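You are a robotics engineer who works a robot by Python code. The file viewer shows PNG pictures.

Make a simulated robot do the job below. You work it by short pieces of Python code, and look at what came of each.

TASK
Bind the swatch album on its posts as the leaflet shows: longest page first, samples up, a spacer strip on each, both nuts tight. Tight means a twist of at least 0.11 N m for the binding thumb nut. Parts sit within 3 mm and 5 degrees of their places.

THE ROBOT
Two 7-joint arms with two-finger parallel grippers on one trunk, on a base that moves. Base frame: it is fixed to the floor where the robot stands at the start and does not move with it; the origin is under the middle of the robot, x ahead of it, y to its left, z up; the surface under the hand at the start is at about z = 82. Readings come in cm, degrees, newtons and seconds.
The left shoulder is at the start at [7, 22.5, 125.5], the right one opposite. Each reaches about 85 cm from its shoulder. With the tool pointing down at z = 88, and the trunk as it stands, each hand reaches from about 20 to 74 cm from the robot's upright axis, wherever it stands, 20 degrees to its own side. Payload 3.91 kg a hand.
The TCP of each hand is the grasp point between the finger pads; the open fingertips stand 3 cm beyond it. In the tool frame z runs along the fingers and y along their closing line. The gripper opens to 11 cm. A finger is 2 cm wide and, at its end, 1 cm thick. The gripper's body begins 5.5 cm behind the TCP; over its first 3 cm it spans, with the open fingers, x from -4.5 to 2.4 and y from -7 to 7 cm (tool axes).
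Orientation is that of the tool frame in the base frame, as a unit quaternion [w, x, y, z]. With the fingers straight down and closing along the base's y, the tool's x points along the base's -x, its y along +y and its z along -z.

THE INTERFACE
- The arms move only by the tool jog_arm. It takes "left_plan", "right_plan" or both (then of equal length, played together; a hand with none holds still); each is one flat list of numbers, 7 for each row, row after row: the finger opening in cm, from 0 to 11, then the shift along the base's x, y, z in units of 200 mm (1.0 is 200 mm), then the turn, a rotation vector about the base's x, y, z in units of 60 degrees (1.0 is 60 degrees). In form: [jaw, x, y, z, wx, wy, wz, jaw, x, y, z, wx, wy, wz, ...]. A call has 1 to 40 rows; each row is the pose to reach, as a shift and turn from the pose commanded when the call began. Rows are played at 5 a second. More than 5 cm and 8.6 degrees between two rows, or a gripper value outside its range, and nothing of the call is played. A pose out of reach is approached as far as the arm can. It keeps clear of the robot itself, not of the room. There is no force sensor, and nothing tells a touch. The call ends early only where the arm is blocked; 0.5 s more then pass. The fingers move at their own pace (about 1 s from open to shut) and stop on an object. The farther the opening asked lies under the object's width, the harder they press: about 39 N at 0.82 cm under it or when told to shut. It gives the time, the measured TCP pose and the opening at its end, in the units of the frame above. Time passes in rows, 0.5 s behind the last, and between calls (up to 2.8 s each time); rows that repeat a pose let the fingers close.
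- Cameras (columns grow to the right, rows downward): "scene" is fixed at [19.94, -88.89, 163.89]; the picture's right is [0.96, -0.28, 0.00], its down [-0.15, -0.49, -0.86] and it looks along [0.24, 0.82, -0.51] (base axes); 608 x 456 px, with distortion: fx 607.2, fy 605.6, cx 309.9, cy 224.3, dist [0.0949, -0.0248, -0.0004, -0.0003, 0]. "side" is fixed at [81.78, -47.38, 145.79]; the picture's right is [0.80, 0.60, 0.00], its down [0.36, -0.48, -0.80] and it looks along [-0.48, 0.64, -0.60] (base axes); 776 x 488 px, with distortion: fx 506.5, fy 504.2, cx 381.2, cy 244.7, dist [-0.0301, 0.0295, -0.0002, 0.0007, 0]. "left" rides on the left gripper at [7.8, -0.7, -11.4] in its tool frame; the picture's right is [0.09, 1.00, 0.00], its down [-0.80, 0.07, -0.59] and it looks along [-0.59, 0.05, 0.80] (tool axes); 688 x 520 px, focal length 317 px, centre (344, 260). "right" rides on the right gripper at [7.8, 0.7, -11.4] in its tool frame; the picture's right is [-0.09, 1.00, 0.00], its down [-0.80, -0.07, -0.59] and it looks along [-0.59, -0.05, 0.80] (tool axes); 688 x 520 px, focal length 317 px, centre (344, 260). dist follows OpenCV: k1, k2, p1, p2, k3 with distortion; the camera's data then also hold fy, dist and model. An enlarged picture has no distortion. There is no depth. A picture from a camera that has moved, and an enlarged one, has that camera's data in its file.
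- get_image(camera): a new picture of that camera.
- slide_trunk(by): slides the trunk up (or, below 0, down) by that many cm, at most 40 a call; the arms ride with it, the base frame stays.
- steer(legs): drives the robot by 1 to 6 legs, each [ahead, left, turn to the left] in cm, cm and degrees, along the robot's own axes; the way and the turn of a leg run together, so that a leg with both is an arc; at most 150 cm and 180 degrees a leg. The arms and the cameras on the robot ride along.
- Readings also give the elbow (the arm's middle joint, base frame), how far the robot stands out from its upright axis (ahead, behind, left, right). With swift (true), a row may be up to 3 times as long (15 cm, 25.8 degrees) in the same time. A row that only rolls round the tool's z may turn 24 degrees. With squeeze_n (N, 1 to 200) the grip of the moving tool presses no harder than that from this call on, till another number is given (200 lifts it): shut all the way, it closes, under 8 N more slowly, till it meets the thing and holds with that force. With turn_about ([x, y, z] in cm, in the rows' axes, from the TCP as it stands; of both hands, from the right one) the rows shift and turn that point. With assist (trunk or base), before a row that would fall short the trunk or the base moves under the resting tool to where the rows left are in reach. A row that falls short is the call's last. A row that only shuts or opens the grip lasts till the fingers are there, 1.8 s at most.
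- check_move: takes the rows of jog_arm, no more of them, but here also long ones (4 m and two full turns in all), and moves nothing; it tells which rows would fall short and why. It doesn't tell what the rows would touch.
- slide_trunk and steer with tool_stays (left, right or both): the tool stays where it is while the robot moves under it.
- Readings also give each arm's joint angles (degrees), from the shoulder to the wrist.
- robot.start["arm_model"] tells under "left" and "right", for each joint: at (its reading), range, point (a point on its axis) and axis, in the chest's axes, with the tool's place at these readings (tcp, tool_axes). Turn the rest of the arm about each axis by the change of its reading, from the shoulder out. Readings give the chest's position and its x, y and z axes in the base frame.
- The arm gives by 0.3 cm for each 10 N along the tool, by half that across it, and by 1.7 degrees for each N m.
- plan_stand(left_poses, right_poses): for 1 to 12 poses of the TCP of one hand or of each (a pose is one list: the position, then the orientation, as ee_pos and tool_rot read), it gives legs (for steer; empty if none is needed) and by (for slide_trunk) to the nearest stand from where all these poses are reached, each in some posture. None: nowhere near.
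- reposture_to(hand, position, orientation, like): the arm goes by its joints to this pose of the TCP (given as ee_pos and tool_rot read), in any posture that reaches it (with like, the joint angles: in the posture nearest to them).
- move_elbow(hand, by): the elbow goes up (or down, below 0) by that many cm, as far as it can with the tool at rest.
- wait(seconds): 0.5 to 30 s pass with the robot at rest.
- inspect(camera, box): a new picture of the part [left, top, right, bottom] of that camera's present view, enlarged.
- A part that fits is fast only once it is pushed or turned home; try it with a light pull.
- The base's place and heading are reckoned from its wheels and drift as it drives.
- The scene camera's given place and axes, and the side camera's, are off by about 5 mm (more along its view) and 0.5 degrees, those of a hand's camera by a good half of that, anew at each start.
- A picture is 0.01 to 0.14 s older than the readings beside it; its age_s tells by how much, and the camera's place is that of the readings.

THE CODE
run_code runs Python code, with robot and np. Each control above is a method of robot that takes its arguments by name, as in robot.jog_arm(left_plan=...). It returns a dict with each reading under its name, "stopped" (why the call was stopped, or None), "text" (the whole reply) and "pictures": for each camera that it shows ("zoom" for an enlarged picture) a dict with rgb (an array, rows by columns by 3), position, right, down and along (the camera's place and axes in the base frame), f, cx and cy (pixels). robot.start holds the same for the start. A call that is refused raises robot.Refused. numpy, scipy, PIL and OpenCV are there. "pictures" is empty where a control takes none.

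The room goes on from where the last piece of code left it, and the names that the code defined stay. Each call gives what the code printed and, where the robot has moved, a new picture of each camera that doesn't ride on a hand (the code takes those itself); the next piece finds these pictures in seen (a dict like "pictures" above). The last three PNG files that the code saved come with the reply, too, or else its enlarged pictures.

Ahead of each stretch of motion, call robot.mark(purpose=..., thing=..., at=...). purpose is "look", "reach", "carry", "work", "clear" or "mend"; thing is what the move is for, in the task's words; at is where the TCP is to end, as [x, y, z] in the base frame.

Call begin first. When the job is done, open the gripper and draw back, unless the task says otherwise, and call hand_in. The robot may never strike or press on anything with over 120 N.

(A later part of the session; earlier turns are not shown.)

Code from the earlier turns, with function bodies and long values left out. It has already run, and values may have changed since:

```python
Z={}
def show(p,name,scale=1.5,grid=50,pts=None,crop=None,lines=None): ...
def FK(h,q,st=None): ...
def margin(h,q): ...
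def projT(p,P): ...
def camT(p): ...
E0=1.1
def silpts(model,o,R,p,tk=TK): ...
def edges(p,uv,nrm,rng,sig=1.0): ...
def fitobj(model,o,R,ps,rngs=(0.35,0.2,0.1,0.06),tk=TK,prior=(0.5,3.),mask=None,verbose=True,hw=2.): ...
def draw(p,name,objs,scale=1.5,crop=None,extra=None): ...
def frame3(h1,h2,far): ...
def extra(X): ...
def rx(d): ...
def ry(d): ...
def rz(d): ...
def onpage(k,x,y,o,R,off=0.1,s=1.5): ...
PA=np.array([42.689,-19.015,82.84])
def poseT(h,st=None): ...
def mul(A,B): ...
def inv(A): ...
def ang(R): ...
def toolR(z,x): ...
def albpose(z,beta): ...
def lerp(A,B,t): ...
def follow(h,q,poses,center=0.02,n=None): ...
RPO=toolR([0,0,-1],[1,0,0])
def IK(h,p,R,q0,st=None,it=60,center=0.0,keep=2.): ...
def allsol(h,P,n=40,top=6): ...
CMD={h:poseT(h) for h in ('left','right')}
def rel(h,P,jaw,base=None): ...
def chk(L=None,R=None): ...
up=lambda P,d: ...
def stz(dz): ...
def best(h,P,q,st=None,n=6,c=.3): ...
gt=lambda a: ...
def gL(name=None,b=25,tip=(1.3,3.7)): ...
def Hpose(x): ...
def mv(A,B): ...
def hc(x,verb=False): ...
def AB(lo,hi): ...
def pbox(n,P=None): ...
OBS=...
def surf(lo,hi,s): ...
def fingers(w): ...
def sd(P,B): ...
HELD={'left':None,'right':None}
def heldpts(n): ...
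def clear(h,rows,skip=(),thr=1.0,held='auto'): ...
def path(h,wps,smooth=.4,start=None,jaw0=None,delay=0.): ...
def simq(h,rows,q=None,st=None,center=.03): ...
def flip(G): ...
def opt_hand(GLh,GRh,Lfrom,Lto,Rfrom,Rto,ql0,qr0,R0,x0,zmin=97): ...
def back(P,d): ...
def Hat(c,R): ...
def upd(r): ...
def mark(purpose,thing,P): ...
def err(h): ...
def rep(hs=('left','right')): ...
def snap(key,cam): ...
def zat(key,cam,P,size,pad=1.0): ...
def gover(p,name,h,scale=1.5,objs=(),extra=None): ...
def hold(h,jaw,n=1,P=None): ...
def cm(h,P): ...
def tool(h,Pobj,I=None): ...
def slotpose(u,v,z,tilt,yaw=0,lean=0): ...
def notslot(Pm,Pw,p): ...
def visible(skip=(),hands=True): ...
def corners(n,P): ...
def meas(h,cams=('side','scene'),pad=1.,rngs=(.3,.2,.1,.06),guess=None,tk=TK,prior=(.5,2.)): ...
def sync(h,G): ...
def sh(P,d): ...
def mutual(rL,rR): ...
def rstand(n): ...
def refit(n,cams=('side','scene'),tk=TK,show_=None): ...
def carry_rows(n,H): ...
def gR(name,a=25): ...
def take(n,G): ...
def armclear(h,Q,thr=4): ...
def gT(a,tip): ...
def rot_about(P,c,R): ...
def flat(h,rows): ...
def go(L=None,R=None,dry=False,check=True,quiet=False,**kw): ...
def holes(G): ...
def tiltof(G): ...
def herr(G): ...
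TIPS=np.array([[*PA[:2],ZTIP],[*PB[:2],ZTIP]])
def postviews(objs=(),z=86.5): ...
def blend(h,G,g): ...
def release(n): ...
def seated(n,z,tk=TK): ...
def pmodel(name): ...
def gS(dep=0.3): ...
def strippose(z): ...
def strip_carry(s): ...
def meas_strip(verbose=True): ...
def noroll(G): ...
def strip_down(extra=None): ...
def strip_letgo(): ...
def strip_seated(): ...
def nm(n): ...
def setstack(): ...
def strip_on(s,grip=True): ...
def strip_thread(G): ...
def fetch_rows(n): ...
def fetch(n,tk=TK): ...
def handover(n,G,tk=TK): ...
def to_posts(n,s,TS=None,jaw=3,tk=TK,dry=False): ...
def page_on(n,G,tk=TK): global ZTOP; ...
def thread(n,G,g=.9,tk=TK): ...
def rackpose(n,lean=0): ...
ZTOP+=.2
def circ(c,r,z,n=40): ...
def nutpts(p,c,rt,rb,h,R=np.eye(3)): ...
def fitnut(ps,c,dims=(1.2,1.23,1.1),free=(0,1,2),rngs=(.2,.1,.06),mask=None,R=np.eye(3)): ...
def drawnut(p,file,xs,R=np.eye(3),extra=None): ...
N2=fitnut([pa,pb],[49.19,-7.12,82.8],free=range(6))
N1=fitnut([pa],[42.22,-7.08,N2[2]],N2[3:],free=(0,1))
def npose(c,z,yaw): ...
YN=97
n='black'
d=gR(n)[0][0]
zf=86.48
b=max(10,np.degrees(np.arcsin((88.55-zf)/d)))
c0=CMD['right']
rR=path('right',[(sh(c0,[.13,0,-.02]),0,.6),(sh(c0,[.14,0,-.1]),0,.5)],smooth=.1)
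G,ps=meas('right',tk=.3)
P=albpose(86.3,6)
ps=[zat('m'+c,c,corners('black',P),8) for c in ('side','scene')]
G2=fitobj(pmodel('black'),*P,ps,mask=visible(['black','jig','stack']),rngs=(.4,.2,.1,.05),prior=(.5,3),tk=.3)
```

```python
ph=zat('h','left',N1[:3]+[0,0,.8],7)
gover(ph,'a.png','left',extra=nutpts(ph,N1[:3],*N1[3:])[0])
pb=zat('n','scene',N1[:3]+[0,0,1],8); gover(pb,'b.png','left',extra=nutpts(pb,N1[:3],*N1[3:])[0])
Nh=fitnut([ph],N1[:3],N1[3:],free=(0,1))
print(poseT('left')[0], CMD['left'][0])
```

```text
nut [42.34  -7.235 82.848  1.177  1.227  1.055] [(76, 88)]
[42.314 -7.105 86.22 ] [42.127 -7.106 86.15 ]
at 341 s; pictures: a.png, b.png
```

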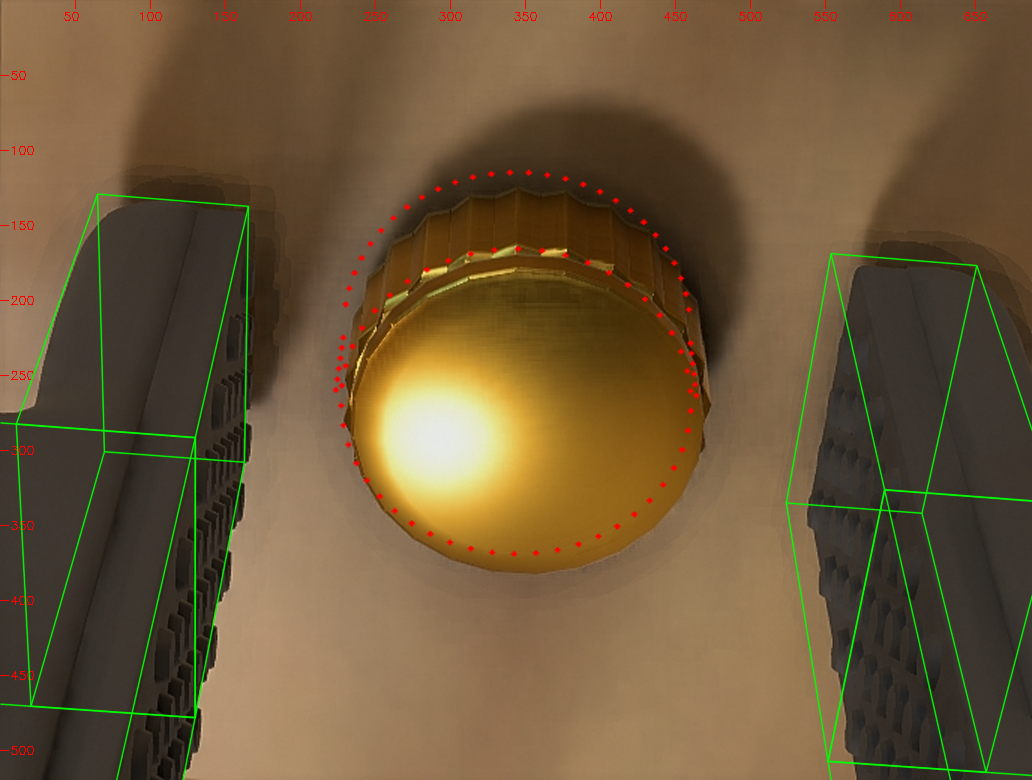

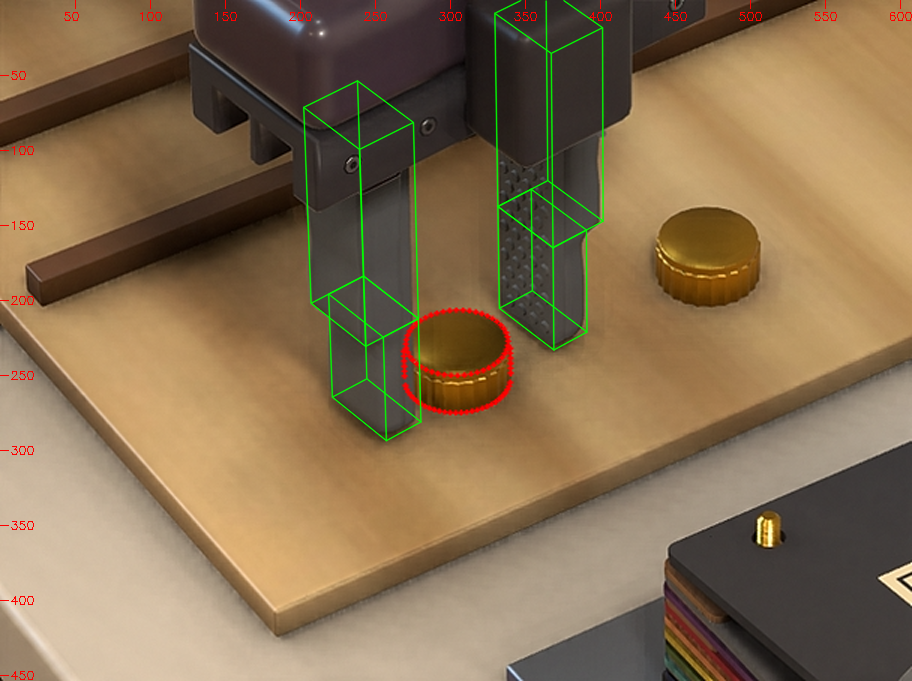

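```python
c0=CMD['right']; HELD['right']=None
P1=sh(back(c0,4.5),[0,0,.6]); P2=sh(back(c0,10),[0,-1,5])
rR=path('right',[(P1,2.2,7),(P2,2.2,10)],smooth=.4)
print(clear('right',rR,thr=1.5)); Q=simq('right',rR); print(armclear('right',Q))
mark('clear','front cover',P2); go(R=rR)
Gs=seated('black',ZTOP+.15,.3)
postviews([(pmodel('black'),*Gs)])
```

```text
{('body', 'table'): (1.05, 0), ('fing', 'stack'): (0.26, 0)}
 sim right 10 rows; end [ -8.  71. -58. 103.  37.  30. 130.] min margin [58. 74. 85. 41. 47. 85. 42.] err 0.0
{}
right at [ 29.86 -34.51  94.3 ] err [-0.19 -0.09 -0.1 ] [ 0.14 -0.19 -0.04] w 2.2 q [ -8.  71. -58. 103.  38.  30. 130.]
t 343.8 chest [0.42, -0.18, 133.41] stopped None
  fit d [-0.046 -0.031 -0.002  0.021  0.978  0.102] inl [(101, 135), (74, 139)]
black seated? ([[-0.05, -0.04, 86.25], [-0.04, -0.02, 86.13]], (-0.0, -1.0))
at 344 s; pictures: scene, side, a.png, b.png
```

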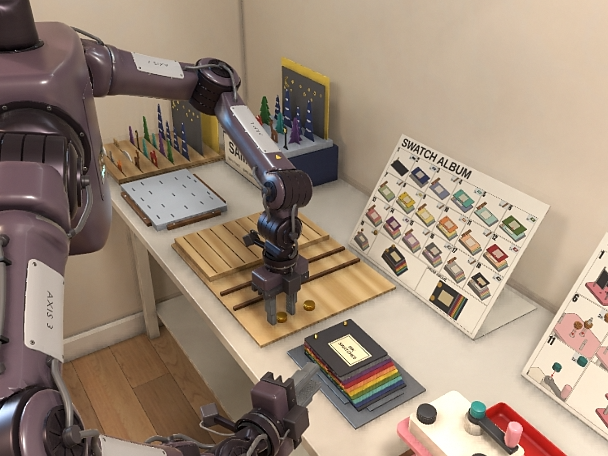

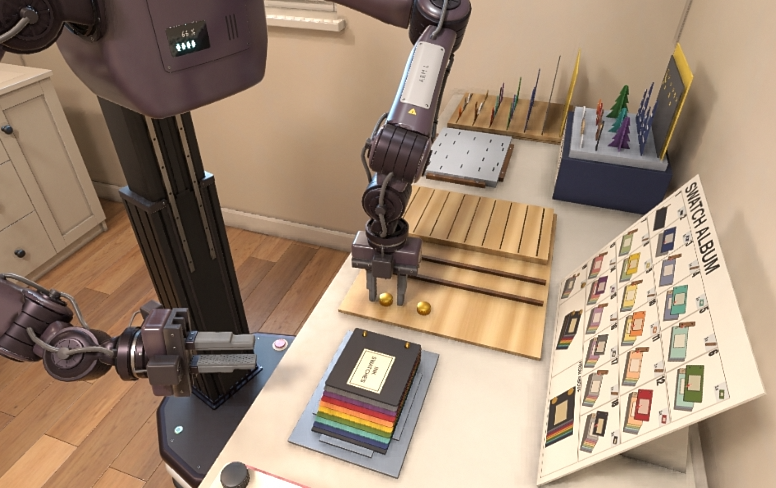

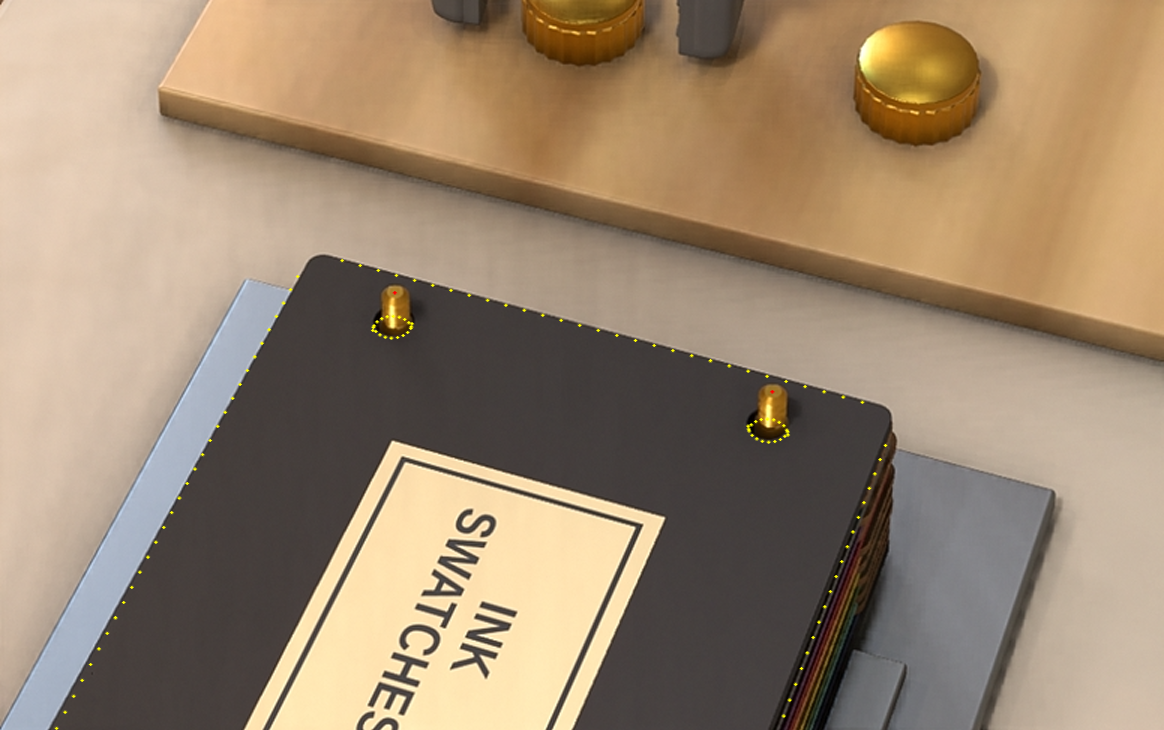

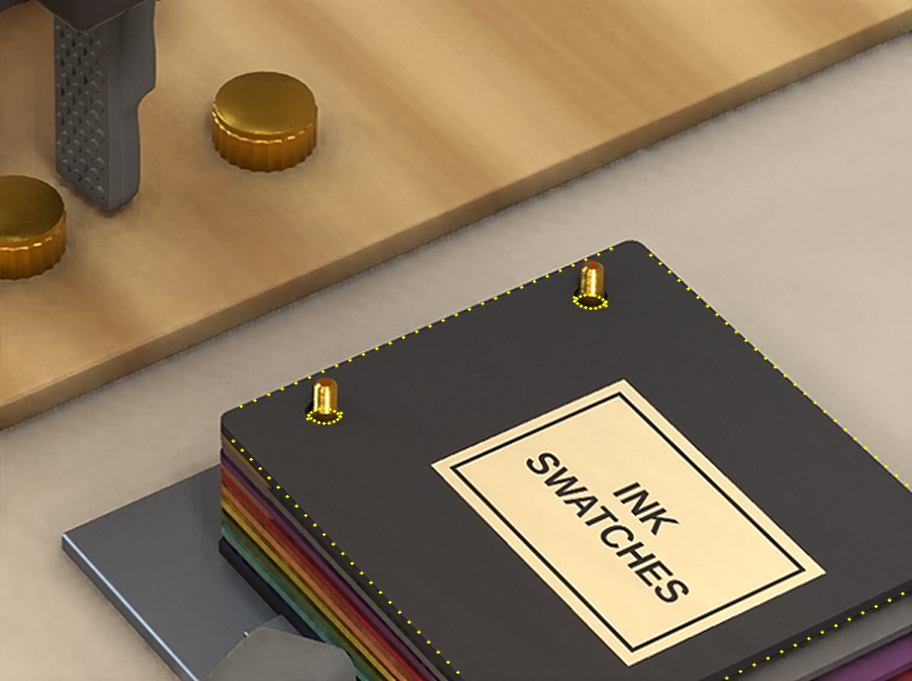

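```python
P=albpose(86.19,0); ps=[zat('m'+c,c,corners('black',P),8) for c in ('side','scene')]
Gs=fitobj(pmodel('black'),*P,ps,mask=visible(['black','jig','stack']),rngs=(.2,.1,.06,.04),prior=(.3,2),tk=.3); print(herr(Gs))
draw(ps[0],'a.png',[(pmodel('black'),*Gs)]);draw(ps[1],'b.png',[(pmodel('black'),*Gs)])
pr=zat('r','right',np.array([[41,-19,85.5],[41,-30,85.5]]),10); show(pr,'c.png',1.5)
```

```text
fit d [-0.052  0.002 -0.04   0.049  0.087 -0.644] inl [(106, 131), (82, 118)]
([[-0.06, 0.04, 86.16], [-0.05, -0.04, 86.15]], (-0.0, -0.1))
at 344 s; pictures: a.png, b.png, c.png
```

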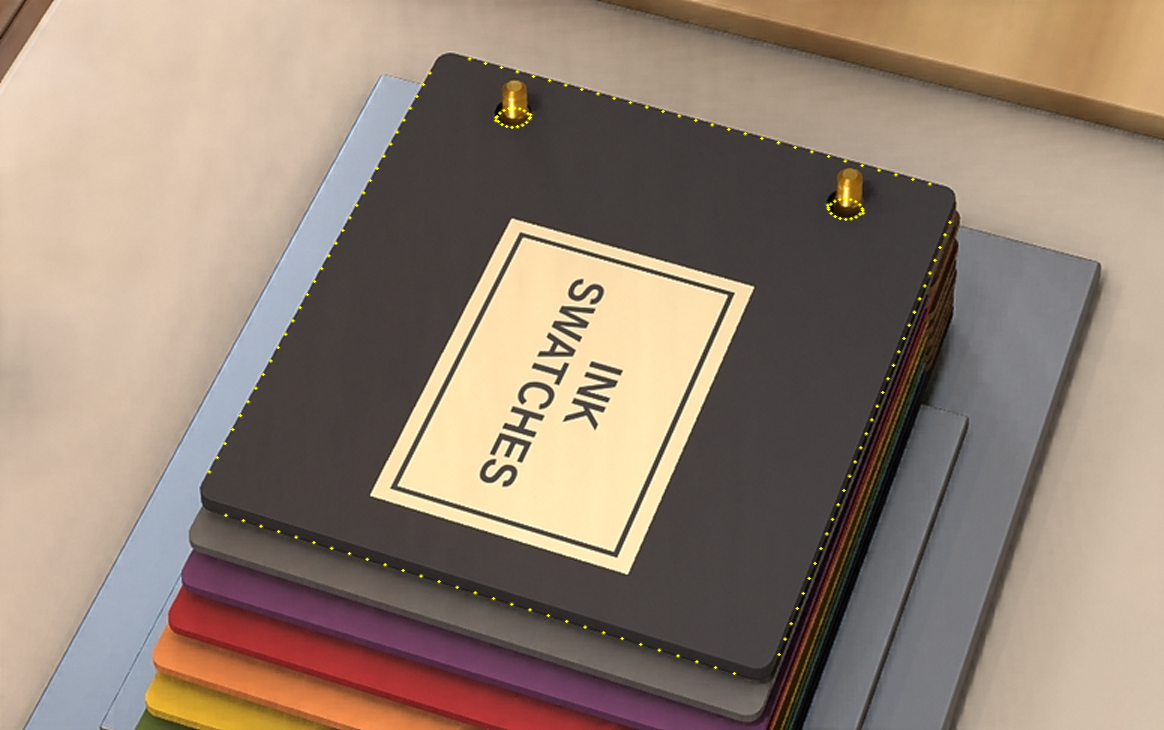

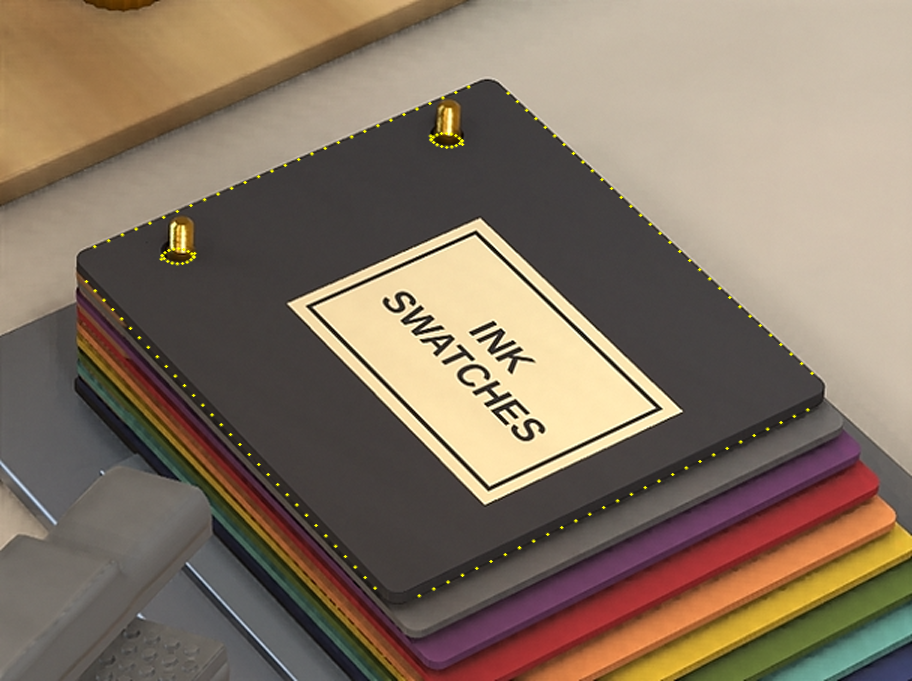

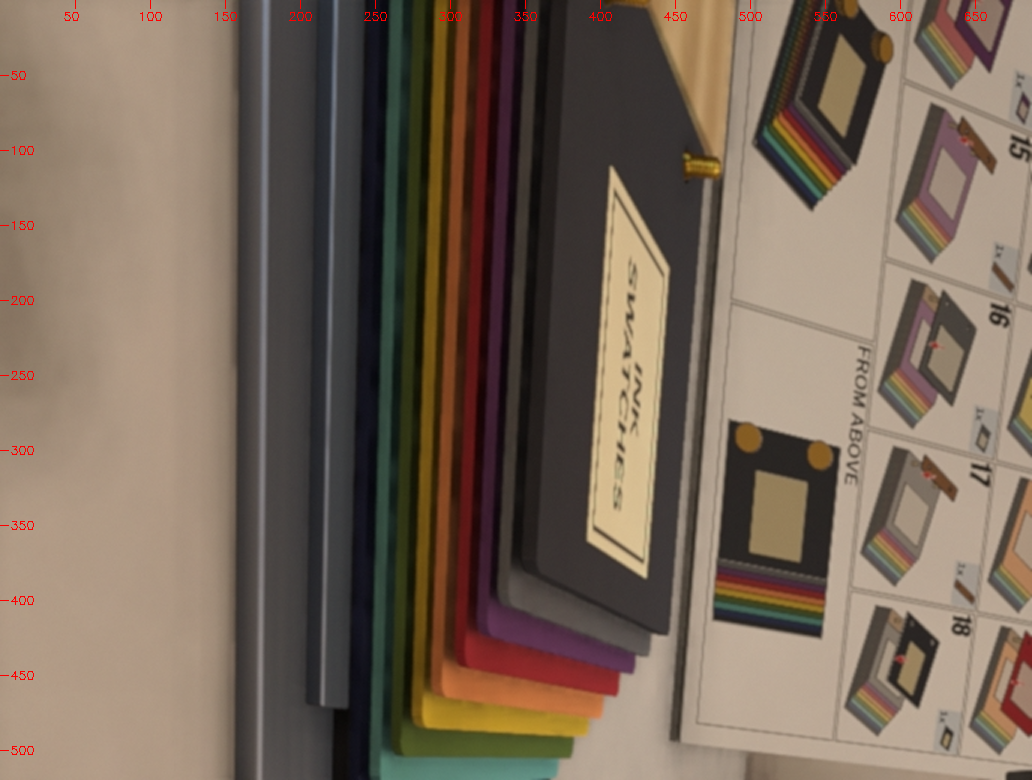

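```python
ZTOP=86.33; setstack()
P0=sh(CMD['left'],[-.04,-.03,-.17])
mark('reach','binding thumb nut',P0)
go(L=path('left',[(P0,3.2,1.)],smooth=.1)+hold('left',0,1,P0),squeeze_n=14)
def measnut(c,cams=('side','scene'),rngs=(.2,.1,.06),free=(0,1,2),size=7):
    ps=[zat('n'+k,k,np.array(c[:3])+[0,0,.5],size) for k in cams]
    vis=visible(['nut1','nut2','postA','postB','stack','tray','jig','table'])
    x=fitnut(ps,c[:3],N2[3:],free=free,rngs=rngs,mask=lambda P,p:vis(P,P,p)); return x,ps
x,ps=measnut(N1); drawnut(ps[0],'a.png',[x]); drawnut(ps[1],'b.png',[x])
gover(zat('h','left',N1[:3]+[0,0,.8],7),'c.png','left')
```

```text
left at [42.07 -7.1  86.03] err [-0.01  0.03  0.05] [ 0.23 -0.1   0.11] w 2.4 q [  74.   20. -109.   87.  -64.  -14.   92.]
t 345.9 chest [0.43, -0.17, 133.41] stopped None
  nut [42.121 -7.06  82.834  1.177  1.227  1.055] [(42, 51), (36, 41)]
at 346 s; pictures: scene, side, a.png, b.png, c.png
```

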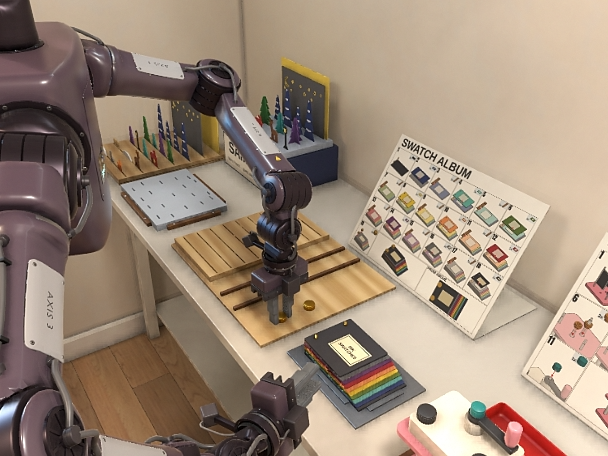

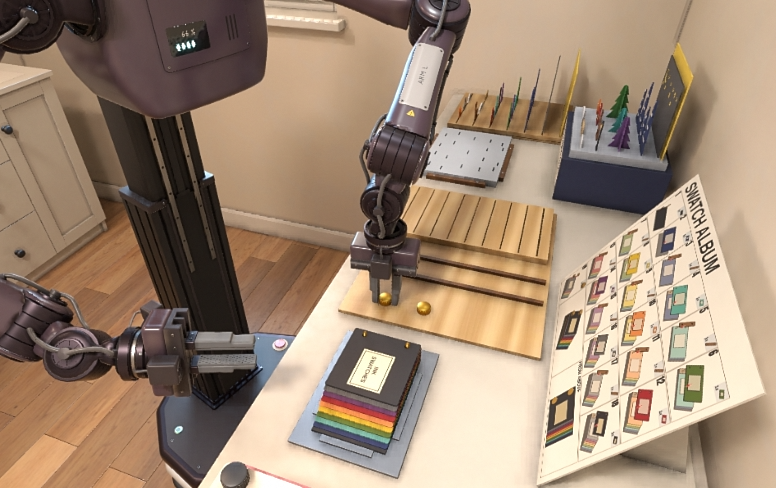

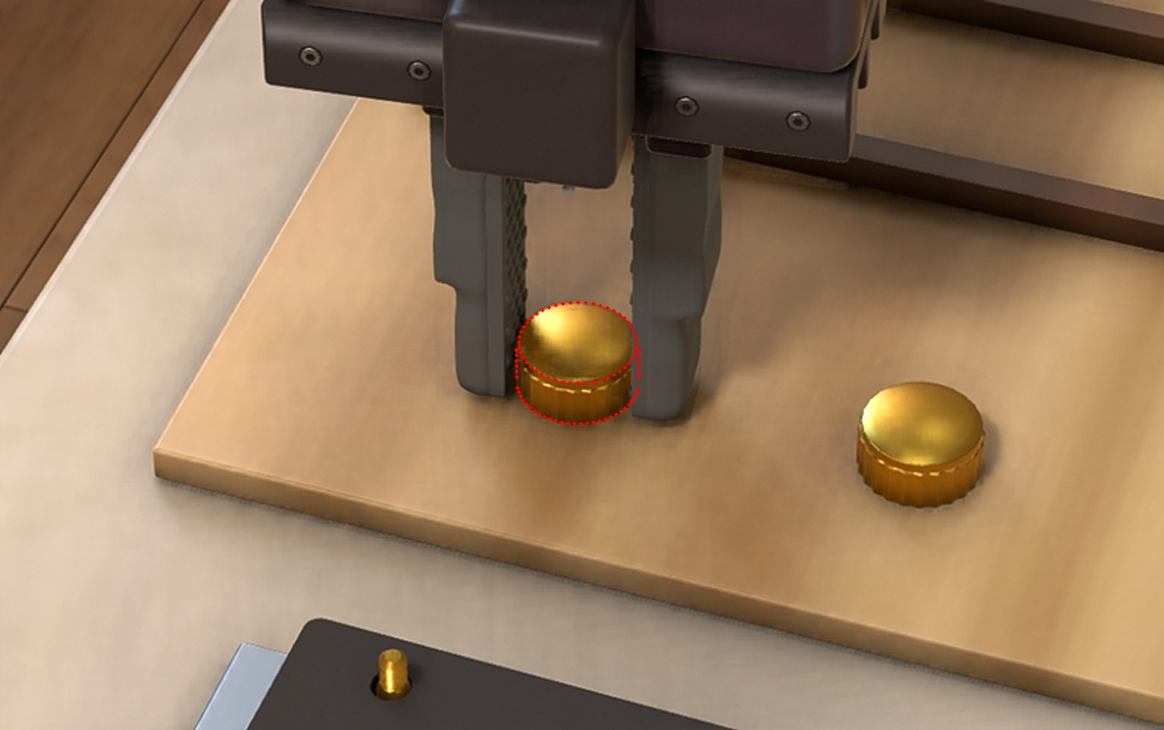

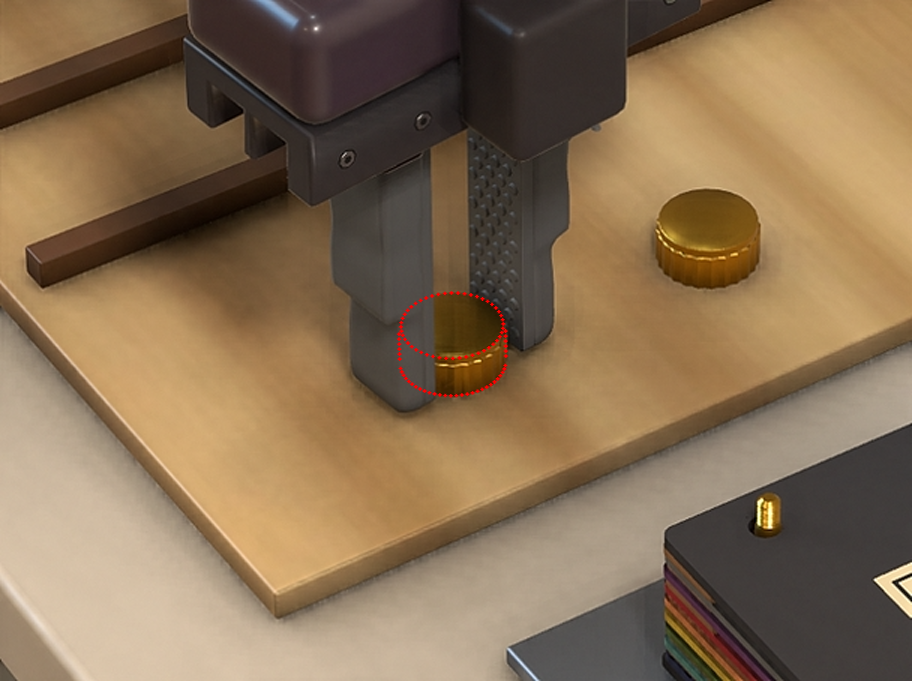

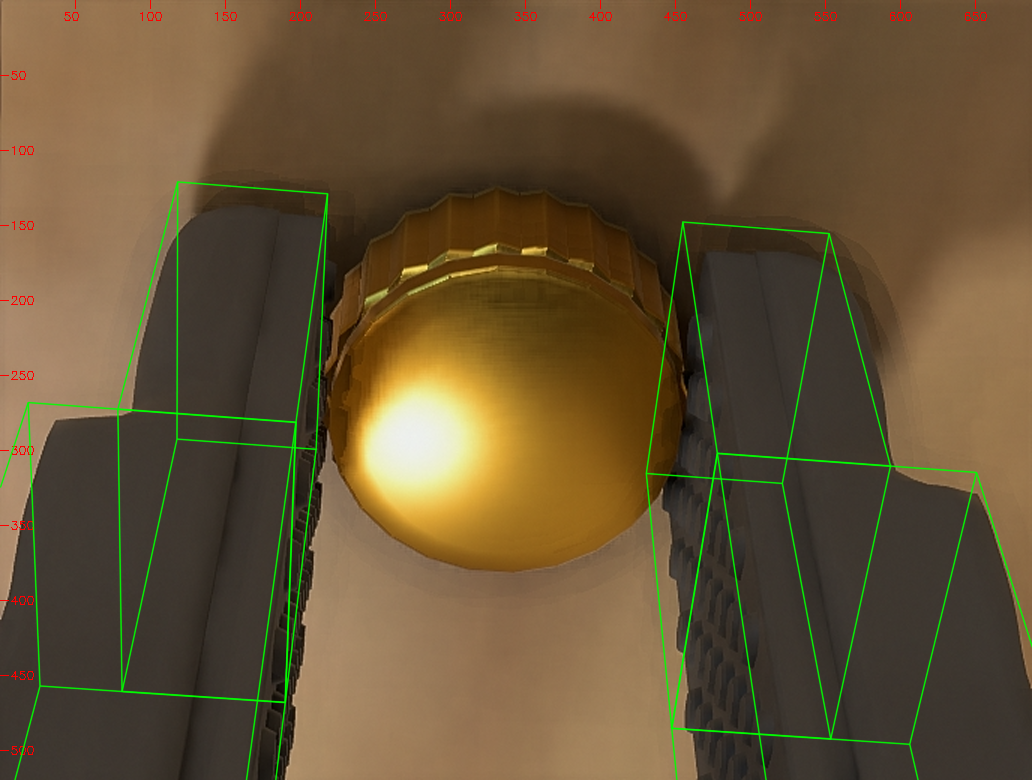

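```python
Z['href']=Z['h']
NO=x[:3]-CMD['left'][0]; print('nut - cmd',NO)
def nutcmd(c,zb,yaw=None): return (np.array([c[0],c[1],zb])-NO, rz(YN if yaw is None else yaw)@RPO)
del OBS['nut1']
c0=CMD['left']; T1=nutcmd(PA,87.55)
rL=path('left',[(up(c0,4.5),0,10),((np.array([c0[0][0]+.2,-12,92.3]),c0[1]),0,14),(up(T1,1.5),0,13),(T1,0,4)],smooth=.4)
print(clear('left',rL,thr=1.5),len(rL)); print(np.array([r[0][0]+NO for r in rL]).round(1))
mark('carry','binding thumb nut',T1); go(L=rL)
x,ps=measnut(poseT('left')[0]+[.03,.03,-3.2]); print(x[:2]-PA[:2]); drawnut(ps[0],'a.png',[x],extra=TIPS); drawnut(ps[1],'b.png',[x],extra=TIPS)
gover(zat('h','left',x[:3]+[0,0,.8],7),'c.png','left')
```

```text
nut - cmd [ 0.034  0.075 -3.146]
{('fing', 'tray'): (0.72, 0), ('fing', 'postA'): (0.59, 10), ('fing', 'stack'): (1.37, 10)} 11
[[ 42.1  -7.1  83.4]
 [ 42.1  -7.1  84.9]
 [ 42.1  -7.3  86.5]
 [ 42.2  -8.8  87.9]
 [ 42.3 -11.3  88.8]
 [ 42.4 -13.8  89.1]
 [ 42.6 -16.4  89.1]
 [ 42.7 -18.3  88.9]
 [ 42.7 -19.   88.4]
 [ 42.7 -19.   87.8]
 [ 42.7 -19.   87.6]]
left at [ 42.65 -19.36  90.76] err [-0.   -0.27  0.06] [ 0.4  -0.12  0.11] w 2.4 q [  77.   -2. -105.   66.  -72.   -6.   93.]
t 348.6 chest [0.3, -0.3, 133.62] stopped None
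  nut [ 42.55  -19.289  87.558   1.177   1.227   1.055] [(32, 45), (32, 42)]
[-0.139 -0.274]
at 349 s; pictures: scene, side, a.png, b.png, c.png
```

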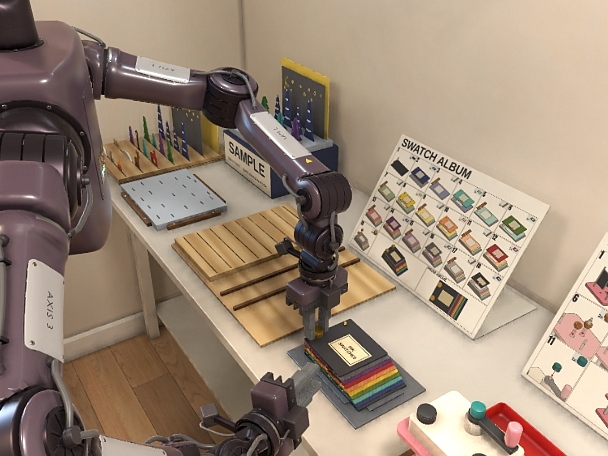

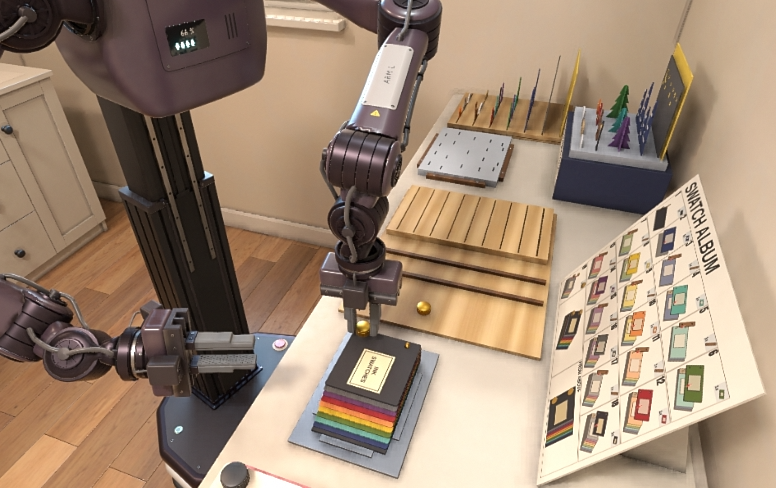

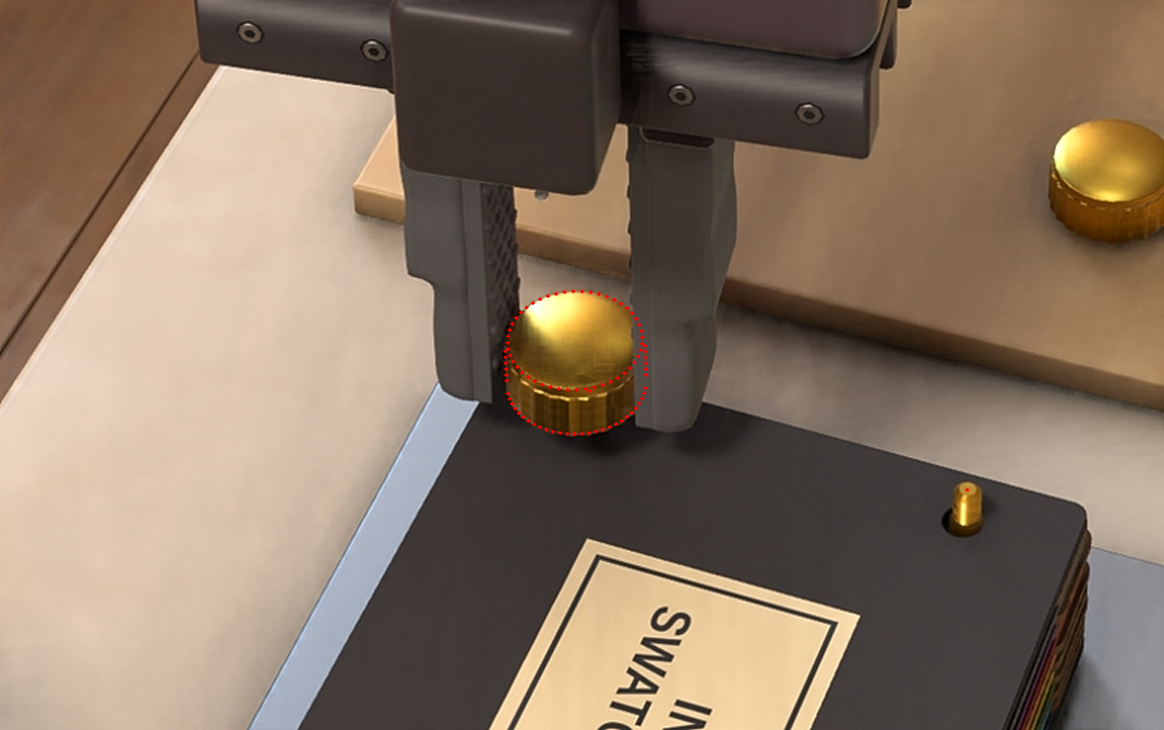

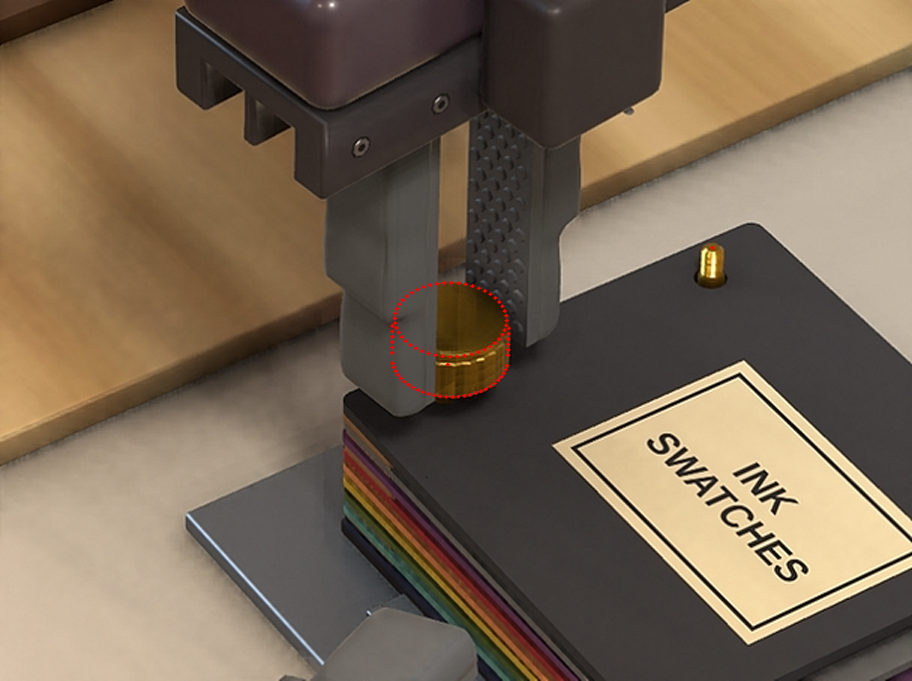

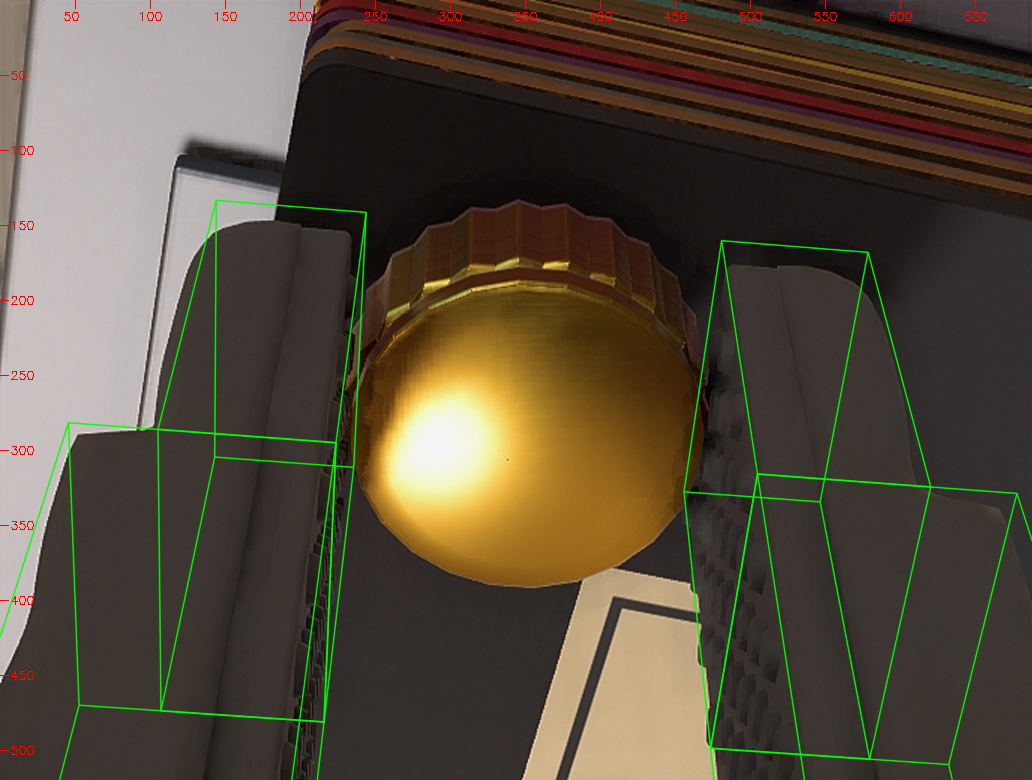

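```python
def nutmove(x,c,zb,g=.9): 
    d=np.array([c[0],c[1],zb])-x[:3]; d[:2]*=g; return sh(CMD['left'],d)
T1=nutmove(x,PA,87.22)
mark('carry','binding thumb nut',T1); go(L=path('left',[(T1,0,1.)],smooth=.2))
x,ps=measnut(np.r_[PA[:2],87.2]); print(x[:2]-PA[:2]); drawnut(ps[0],'a.png',[x],extra=TIPS); drawnut(ps[1],'b.png',[x],extra=TIPS)
```

```text
left at [ 42.7  -18.92  90.38] err [-0.08 -0.08  0.02] [ 0.4  -0.12  0.11] w 2.4 q [  77.   -0. -105.   67.  -72.   -7.   93.]
t 350.5 chest [0.3, -0.29, 133.62] stopped None
  nut [ 42.602 -18.944  87.276   1.177   1.227   1.055] [(16, 33), (13, 34)]
[-0.087  0.071]
at 350 s; pictures: scene, side, a.png, b.png
```

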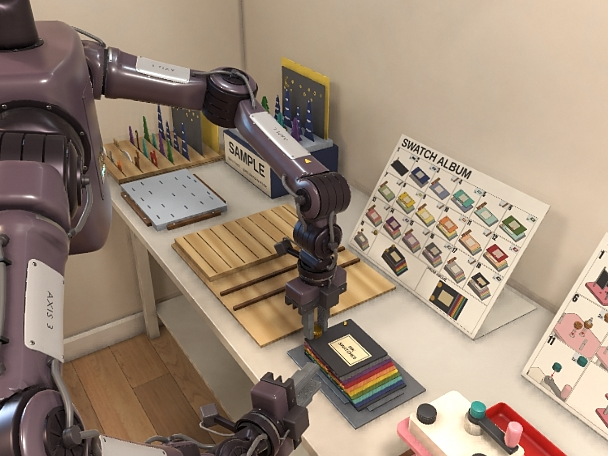

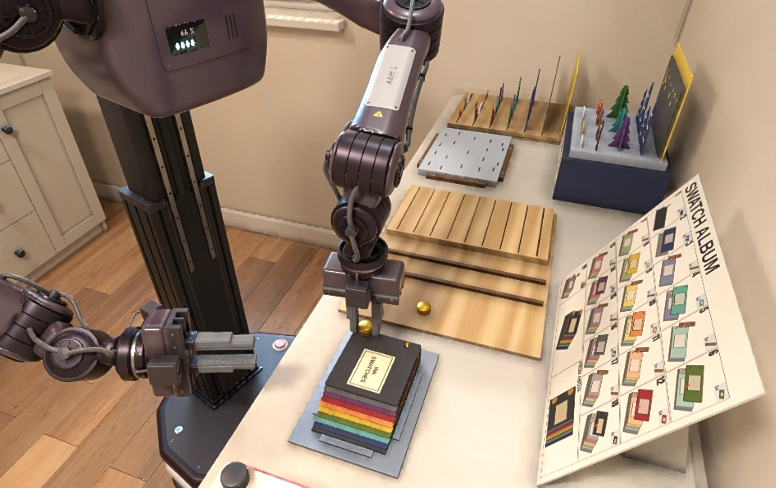

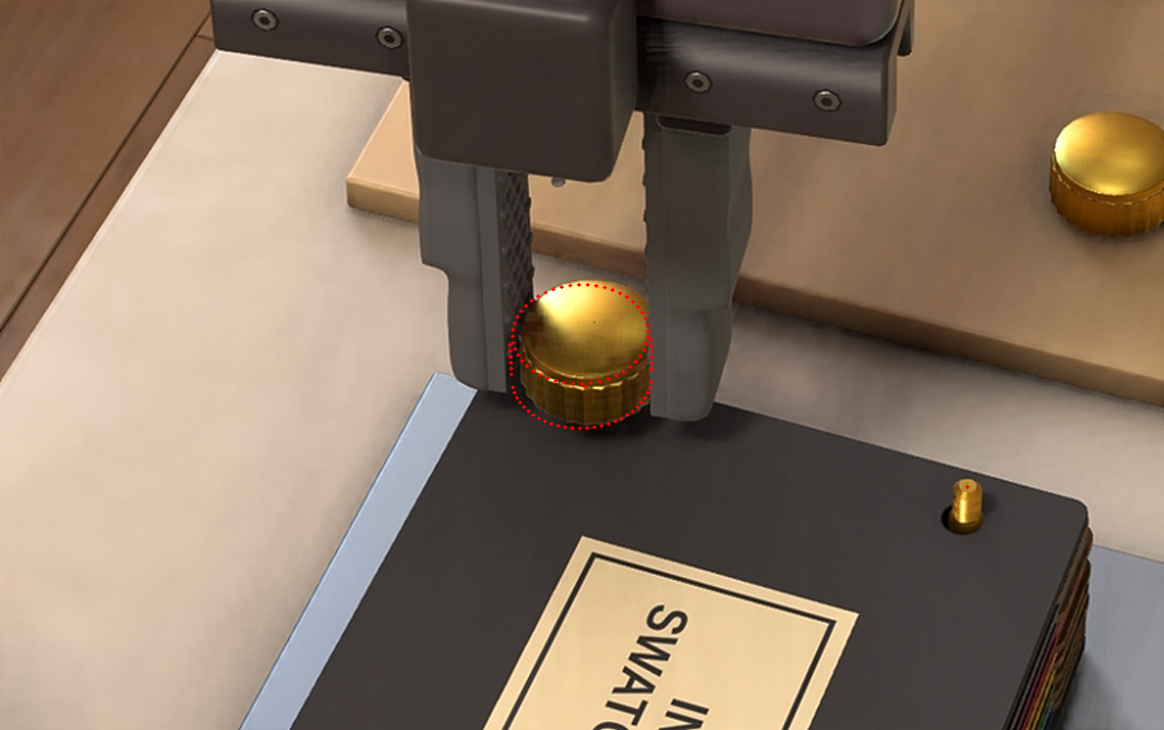

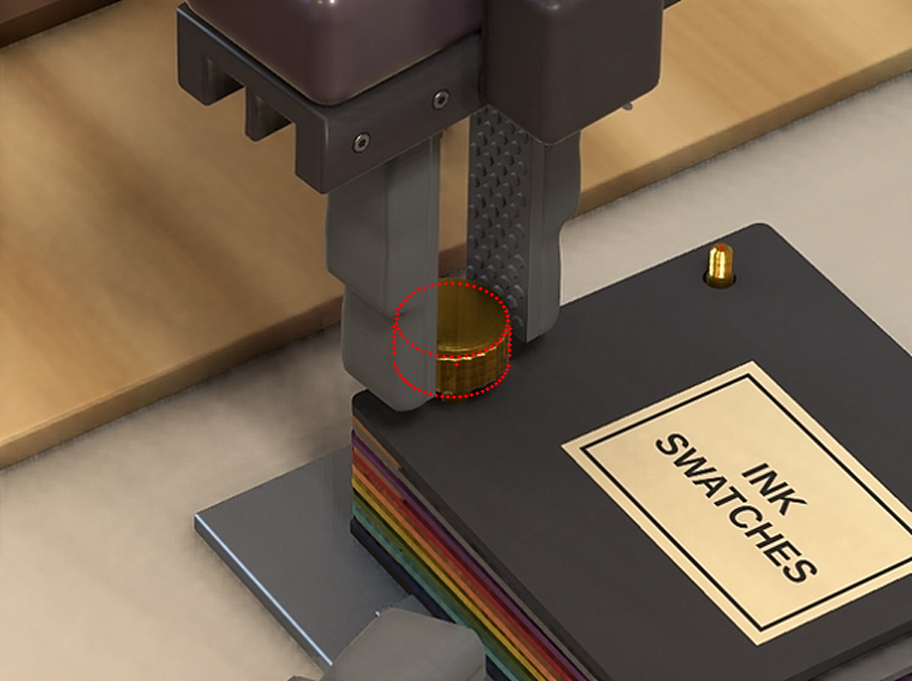

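```python
import io,contextlib
def nutscore(ps,x,mask,R=np.eye(3)):
    s=0;n=0
    for p in ps:
        P,T,K=nutpts(p,x[:3],*x[3:],R); uv=projT(p,P); tg=projT(p,P+.02*T)-uv; tg/=np.linalg.norm(tg,axis=1)[:,None]+1e-9; nr=np.c_[-tg[:,1],tg[:,0]]
        sc=p['f']/np.linalg.norm(camT(p)-x[:3]); d,g,ok=edges(p,uv,nr,.12*sc); m=mask(P,p); s+=(np.exp(-(d/sc/.025)**2/2)*np.minimum(g/.04,1)*(ok&m)).sum(); n+=m.sum()
    return s,n
def measnut(c,cams=('side','scene'),size=7,spread=.2,free=(0,1,2)):
    c=np.array(c[:3],float); ps=[zat('n'+k,k,c+[0,0,.5],size) for k in cams]
    vis=visible(['nut1','nut2','postA','postB','stack','tray','jig','table']); mask=lambda P,p:vis(P,P,p); res=[]
    for d in [np.zeros(3)]+[np.array([a,b,e])*spread*.7 for a in(-1,1) for b in(-1,1) for e in(-1,1)]:
        with contextlib.redirect_stdout(io.StringIO()): x=fitnut(ps,c+d,N2[3:],free=free,rngs=(.2,.12,.06),mask=mask)
        res.append((nutscore(ps,x,mask),x))
    res.sort(key=lambda r:-r[0][0]); print('  nut',[(round(r[0][0]),r[0][1],r[1][:3].round(2).tolist()) for r in res[:3]]); return res[0][1],ps
def nutviews(x,ps):
    for p,f in zip(ps,('a.png','b.png')): drawnut(p,f,[x],extra=TIPS)
x,ps=measnut([42.75,-18.85,87.2]); print(x[:2]-PA[:2]); nutviews(x,ps)
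```

```text
nut [(51, np.int64(85), [42.71, -18.76, 87.23]), (51, np.int64(85), [42.71, -18.76, 87.24]), (51, np.int64(85), [42.71, -18.76, 87.24])]
[0.024 0.258]
at 350 s; pictures: a.png, b.png
```

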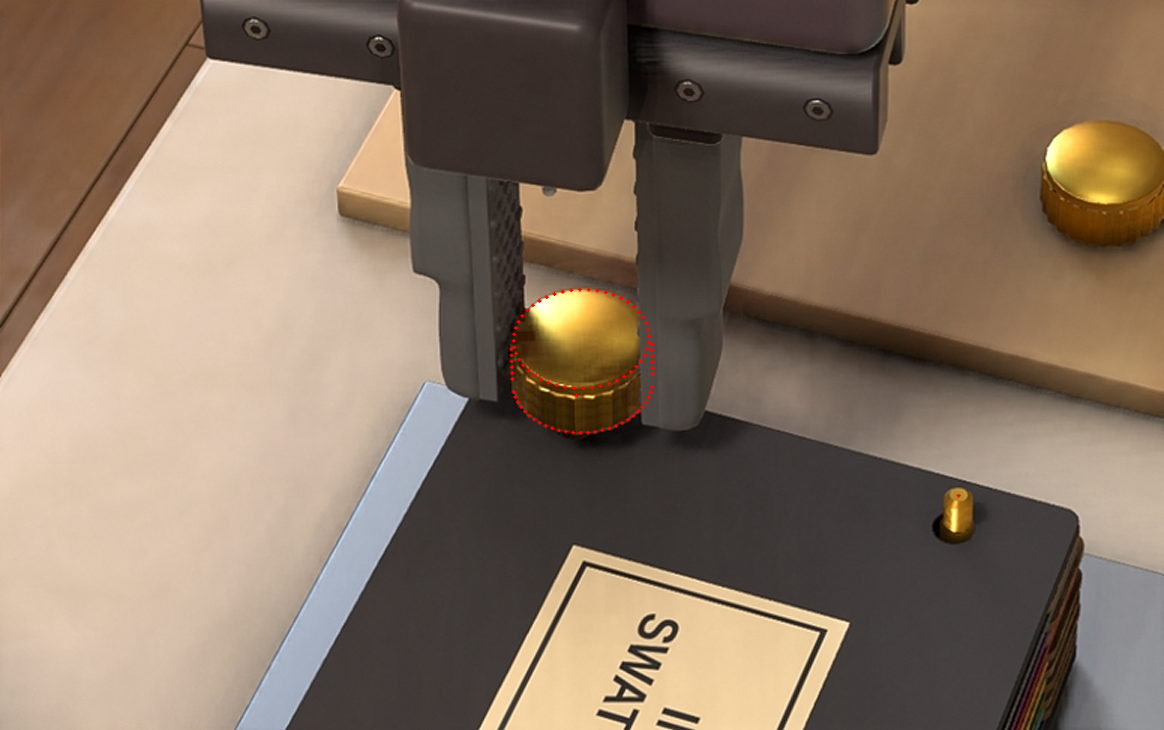

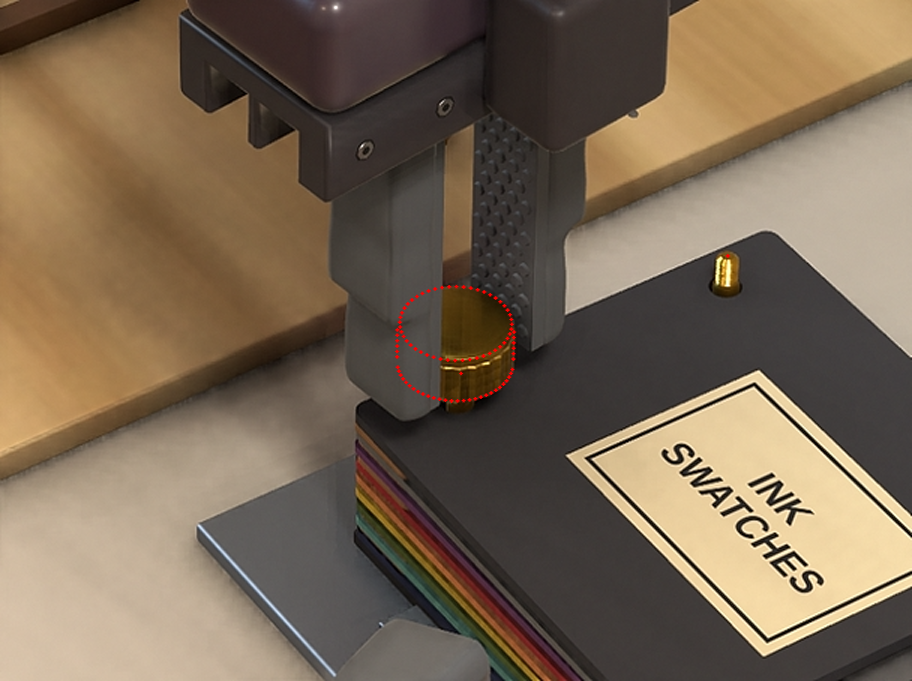

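```python
T1=sh(CMD['left'],[-.01,-.18,-.03])
mark('carry','binding thumb nut',T1); go(L=path('left',[(T1,0,.5)],smooth=.2))
x,ps=measnut(np.r_[PA[:2],87.2]); print(x[:2]-PA[:2]); nutviews(x,ps)
```

```text
left at [ 42.83 -19.01  90.44] err [0.06 0.01 0.11] [ 0.4  -0.12  0.11] w 2.4 q [  77.   -1. -105.   67.  -72.   -7.   93.]
t 351.1 chest [0.3, -0.3, 133.62] stopped None
  nut [(60, np.int64(87), [42.8, -18.88, 87.22]), (59, np.int64(86), [42.8, -18.88, 87.22]), (58, np.int64(86), [42.8, -18.87, 87.21])]
[0.108 0.135]
at 351 s; pictures: scene, side, a.png, b.png
```

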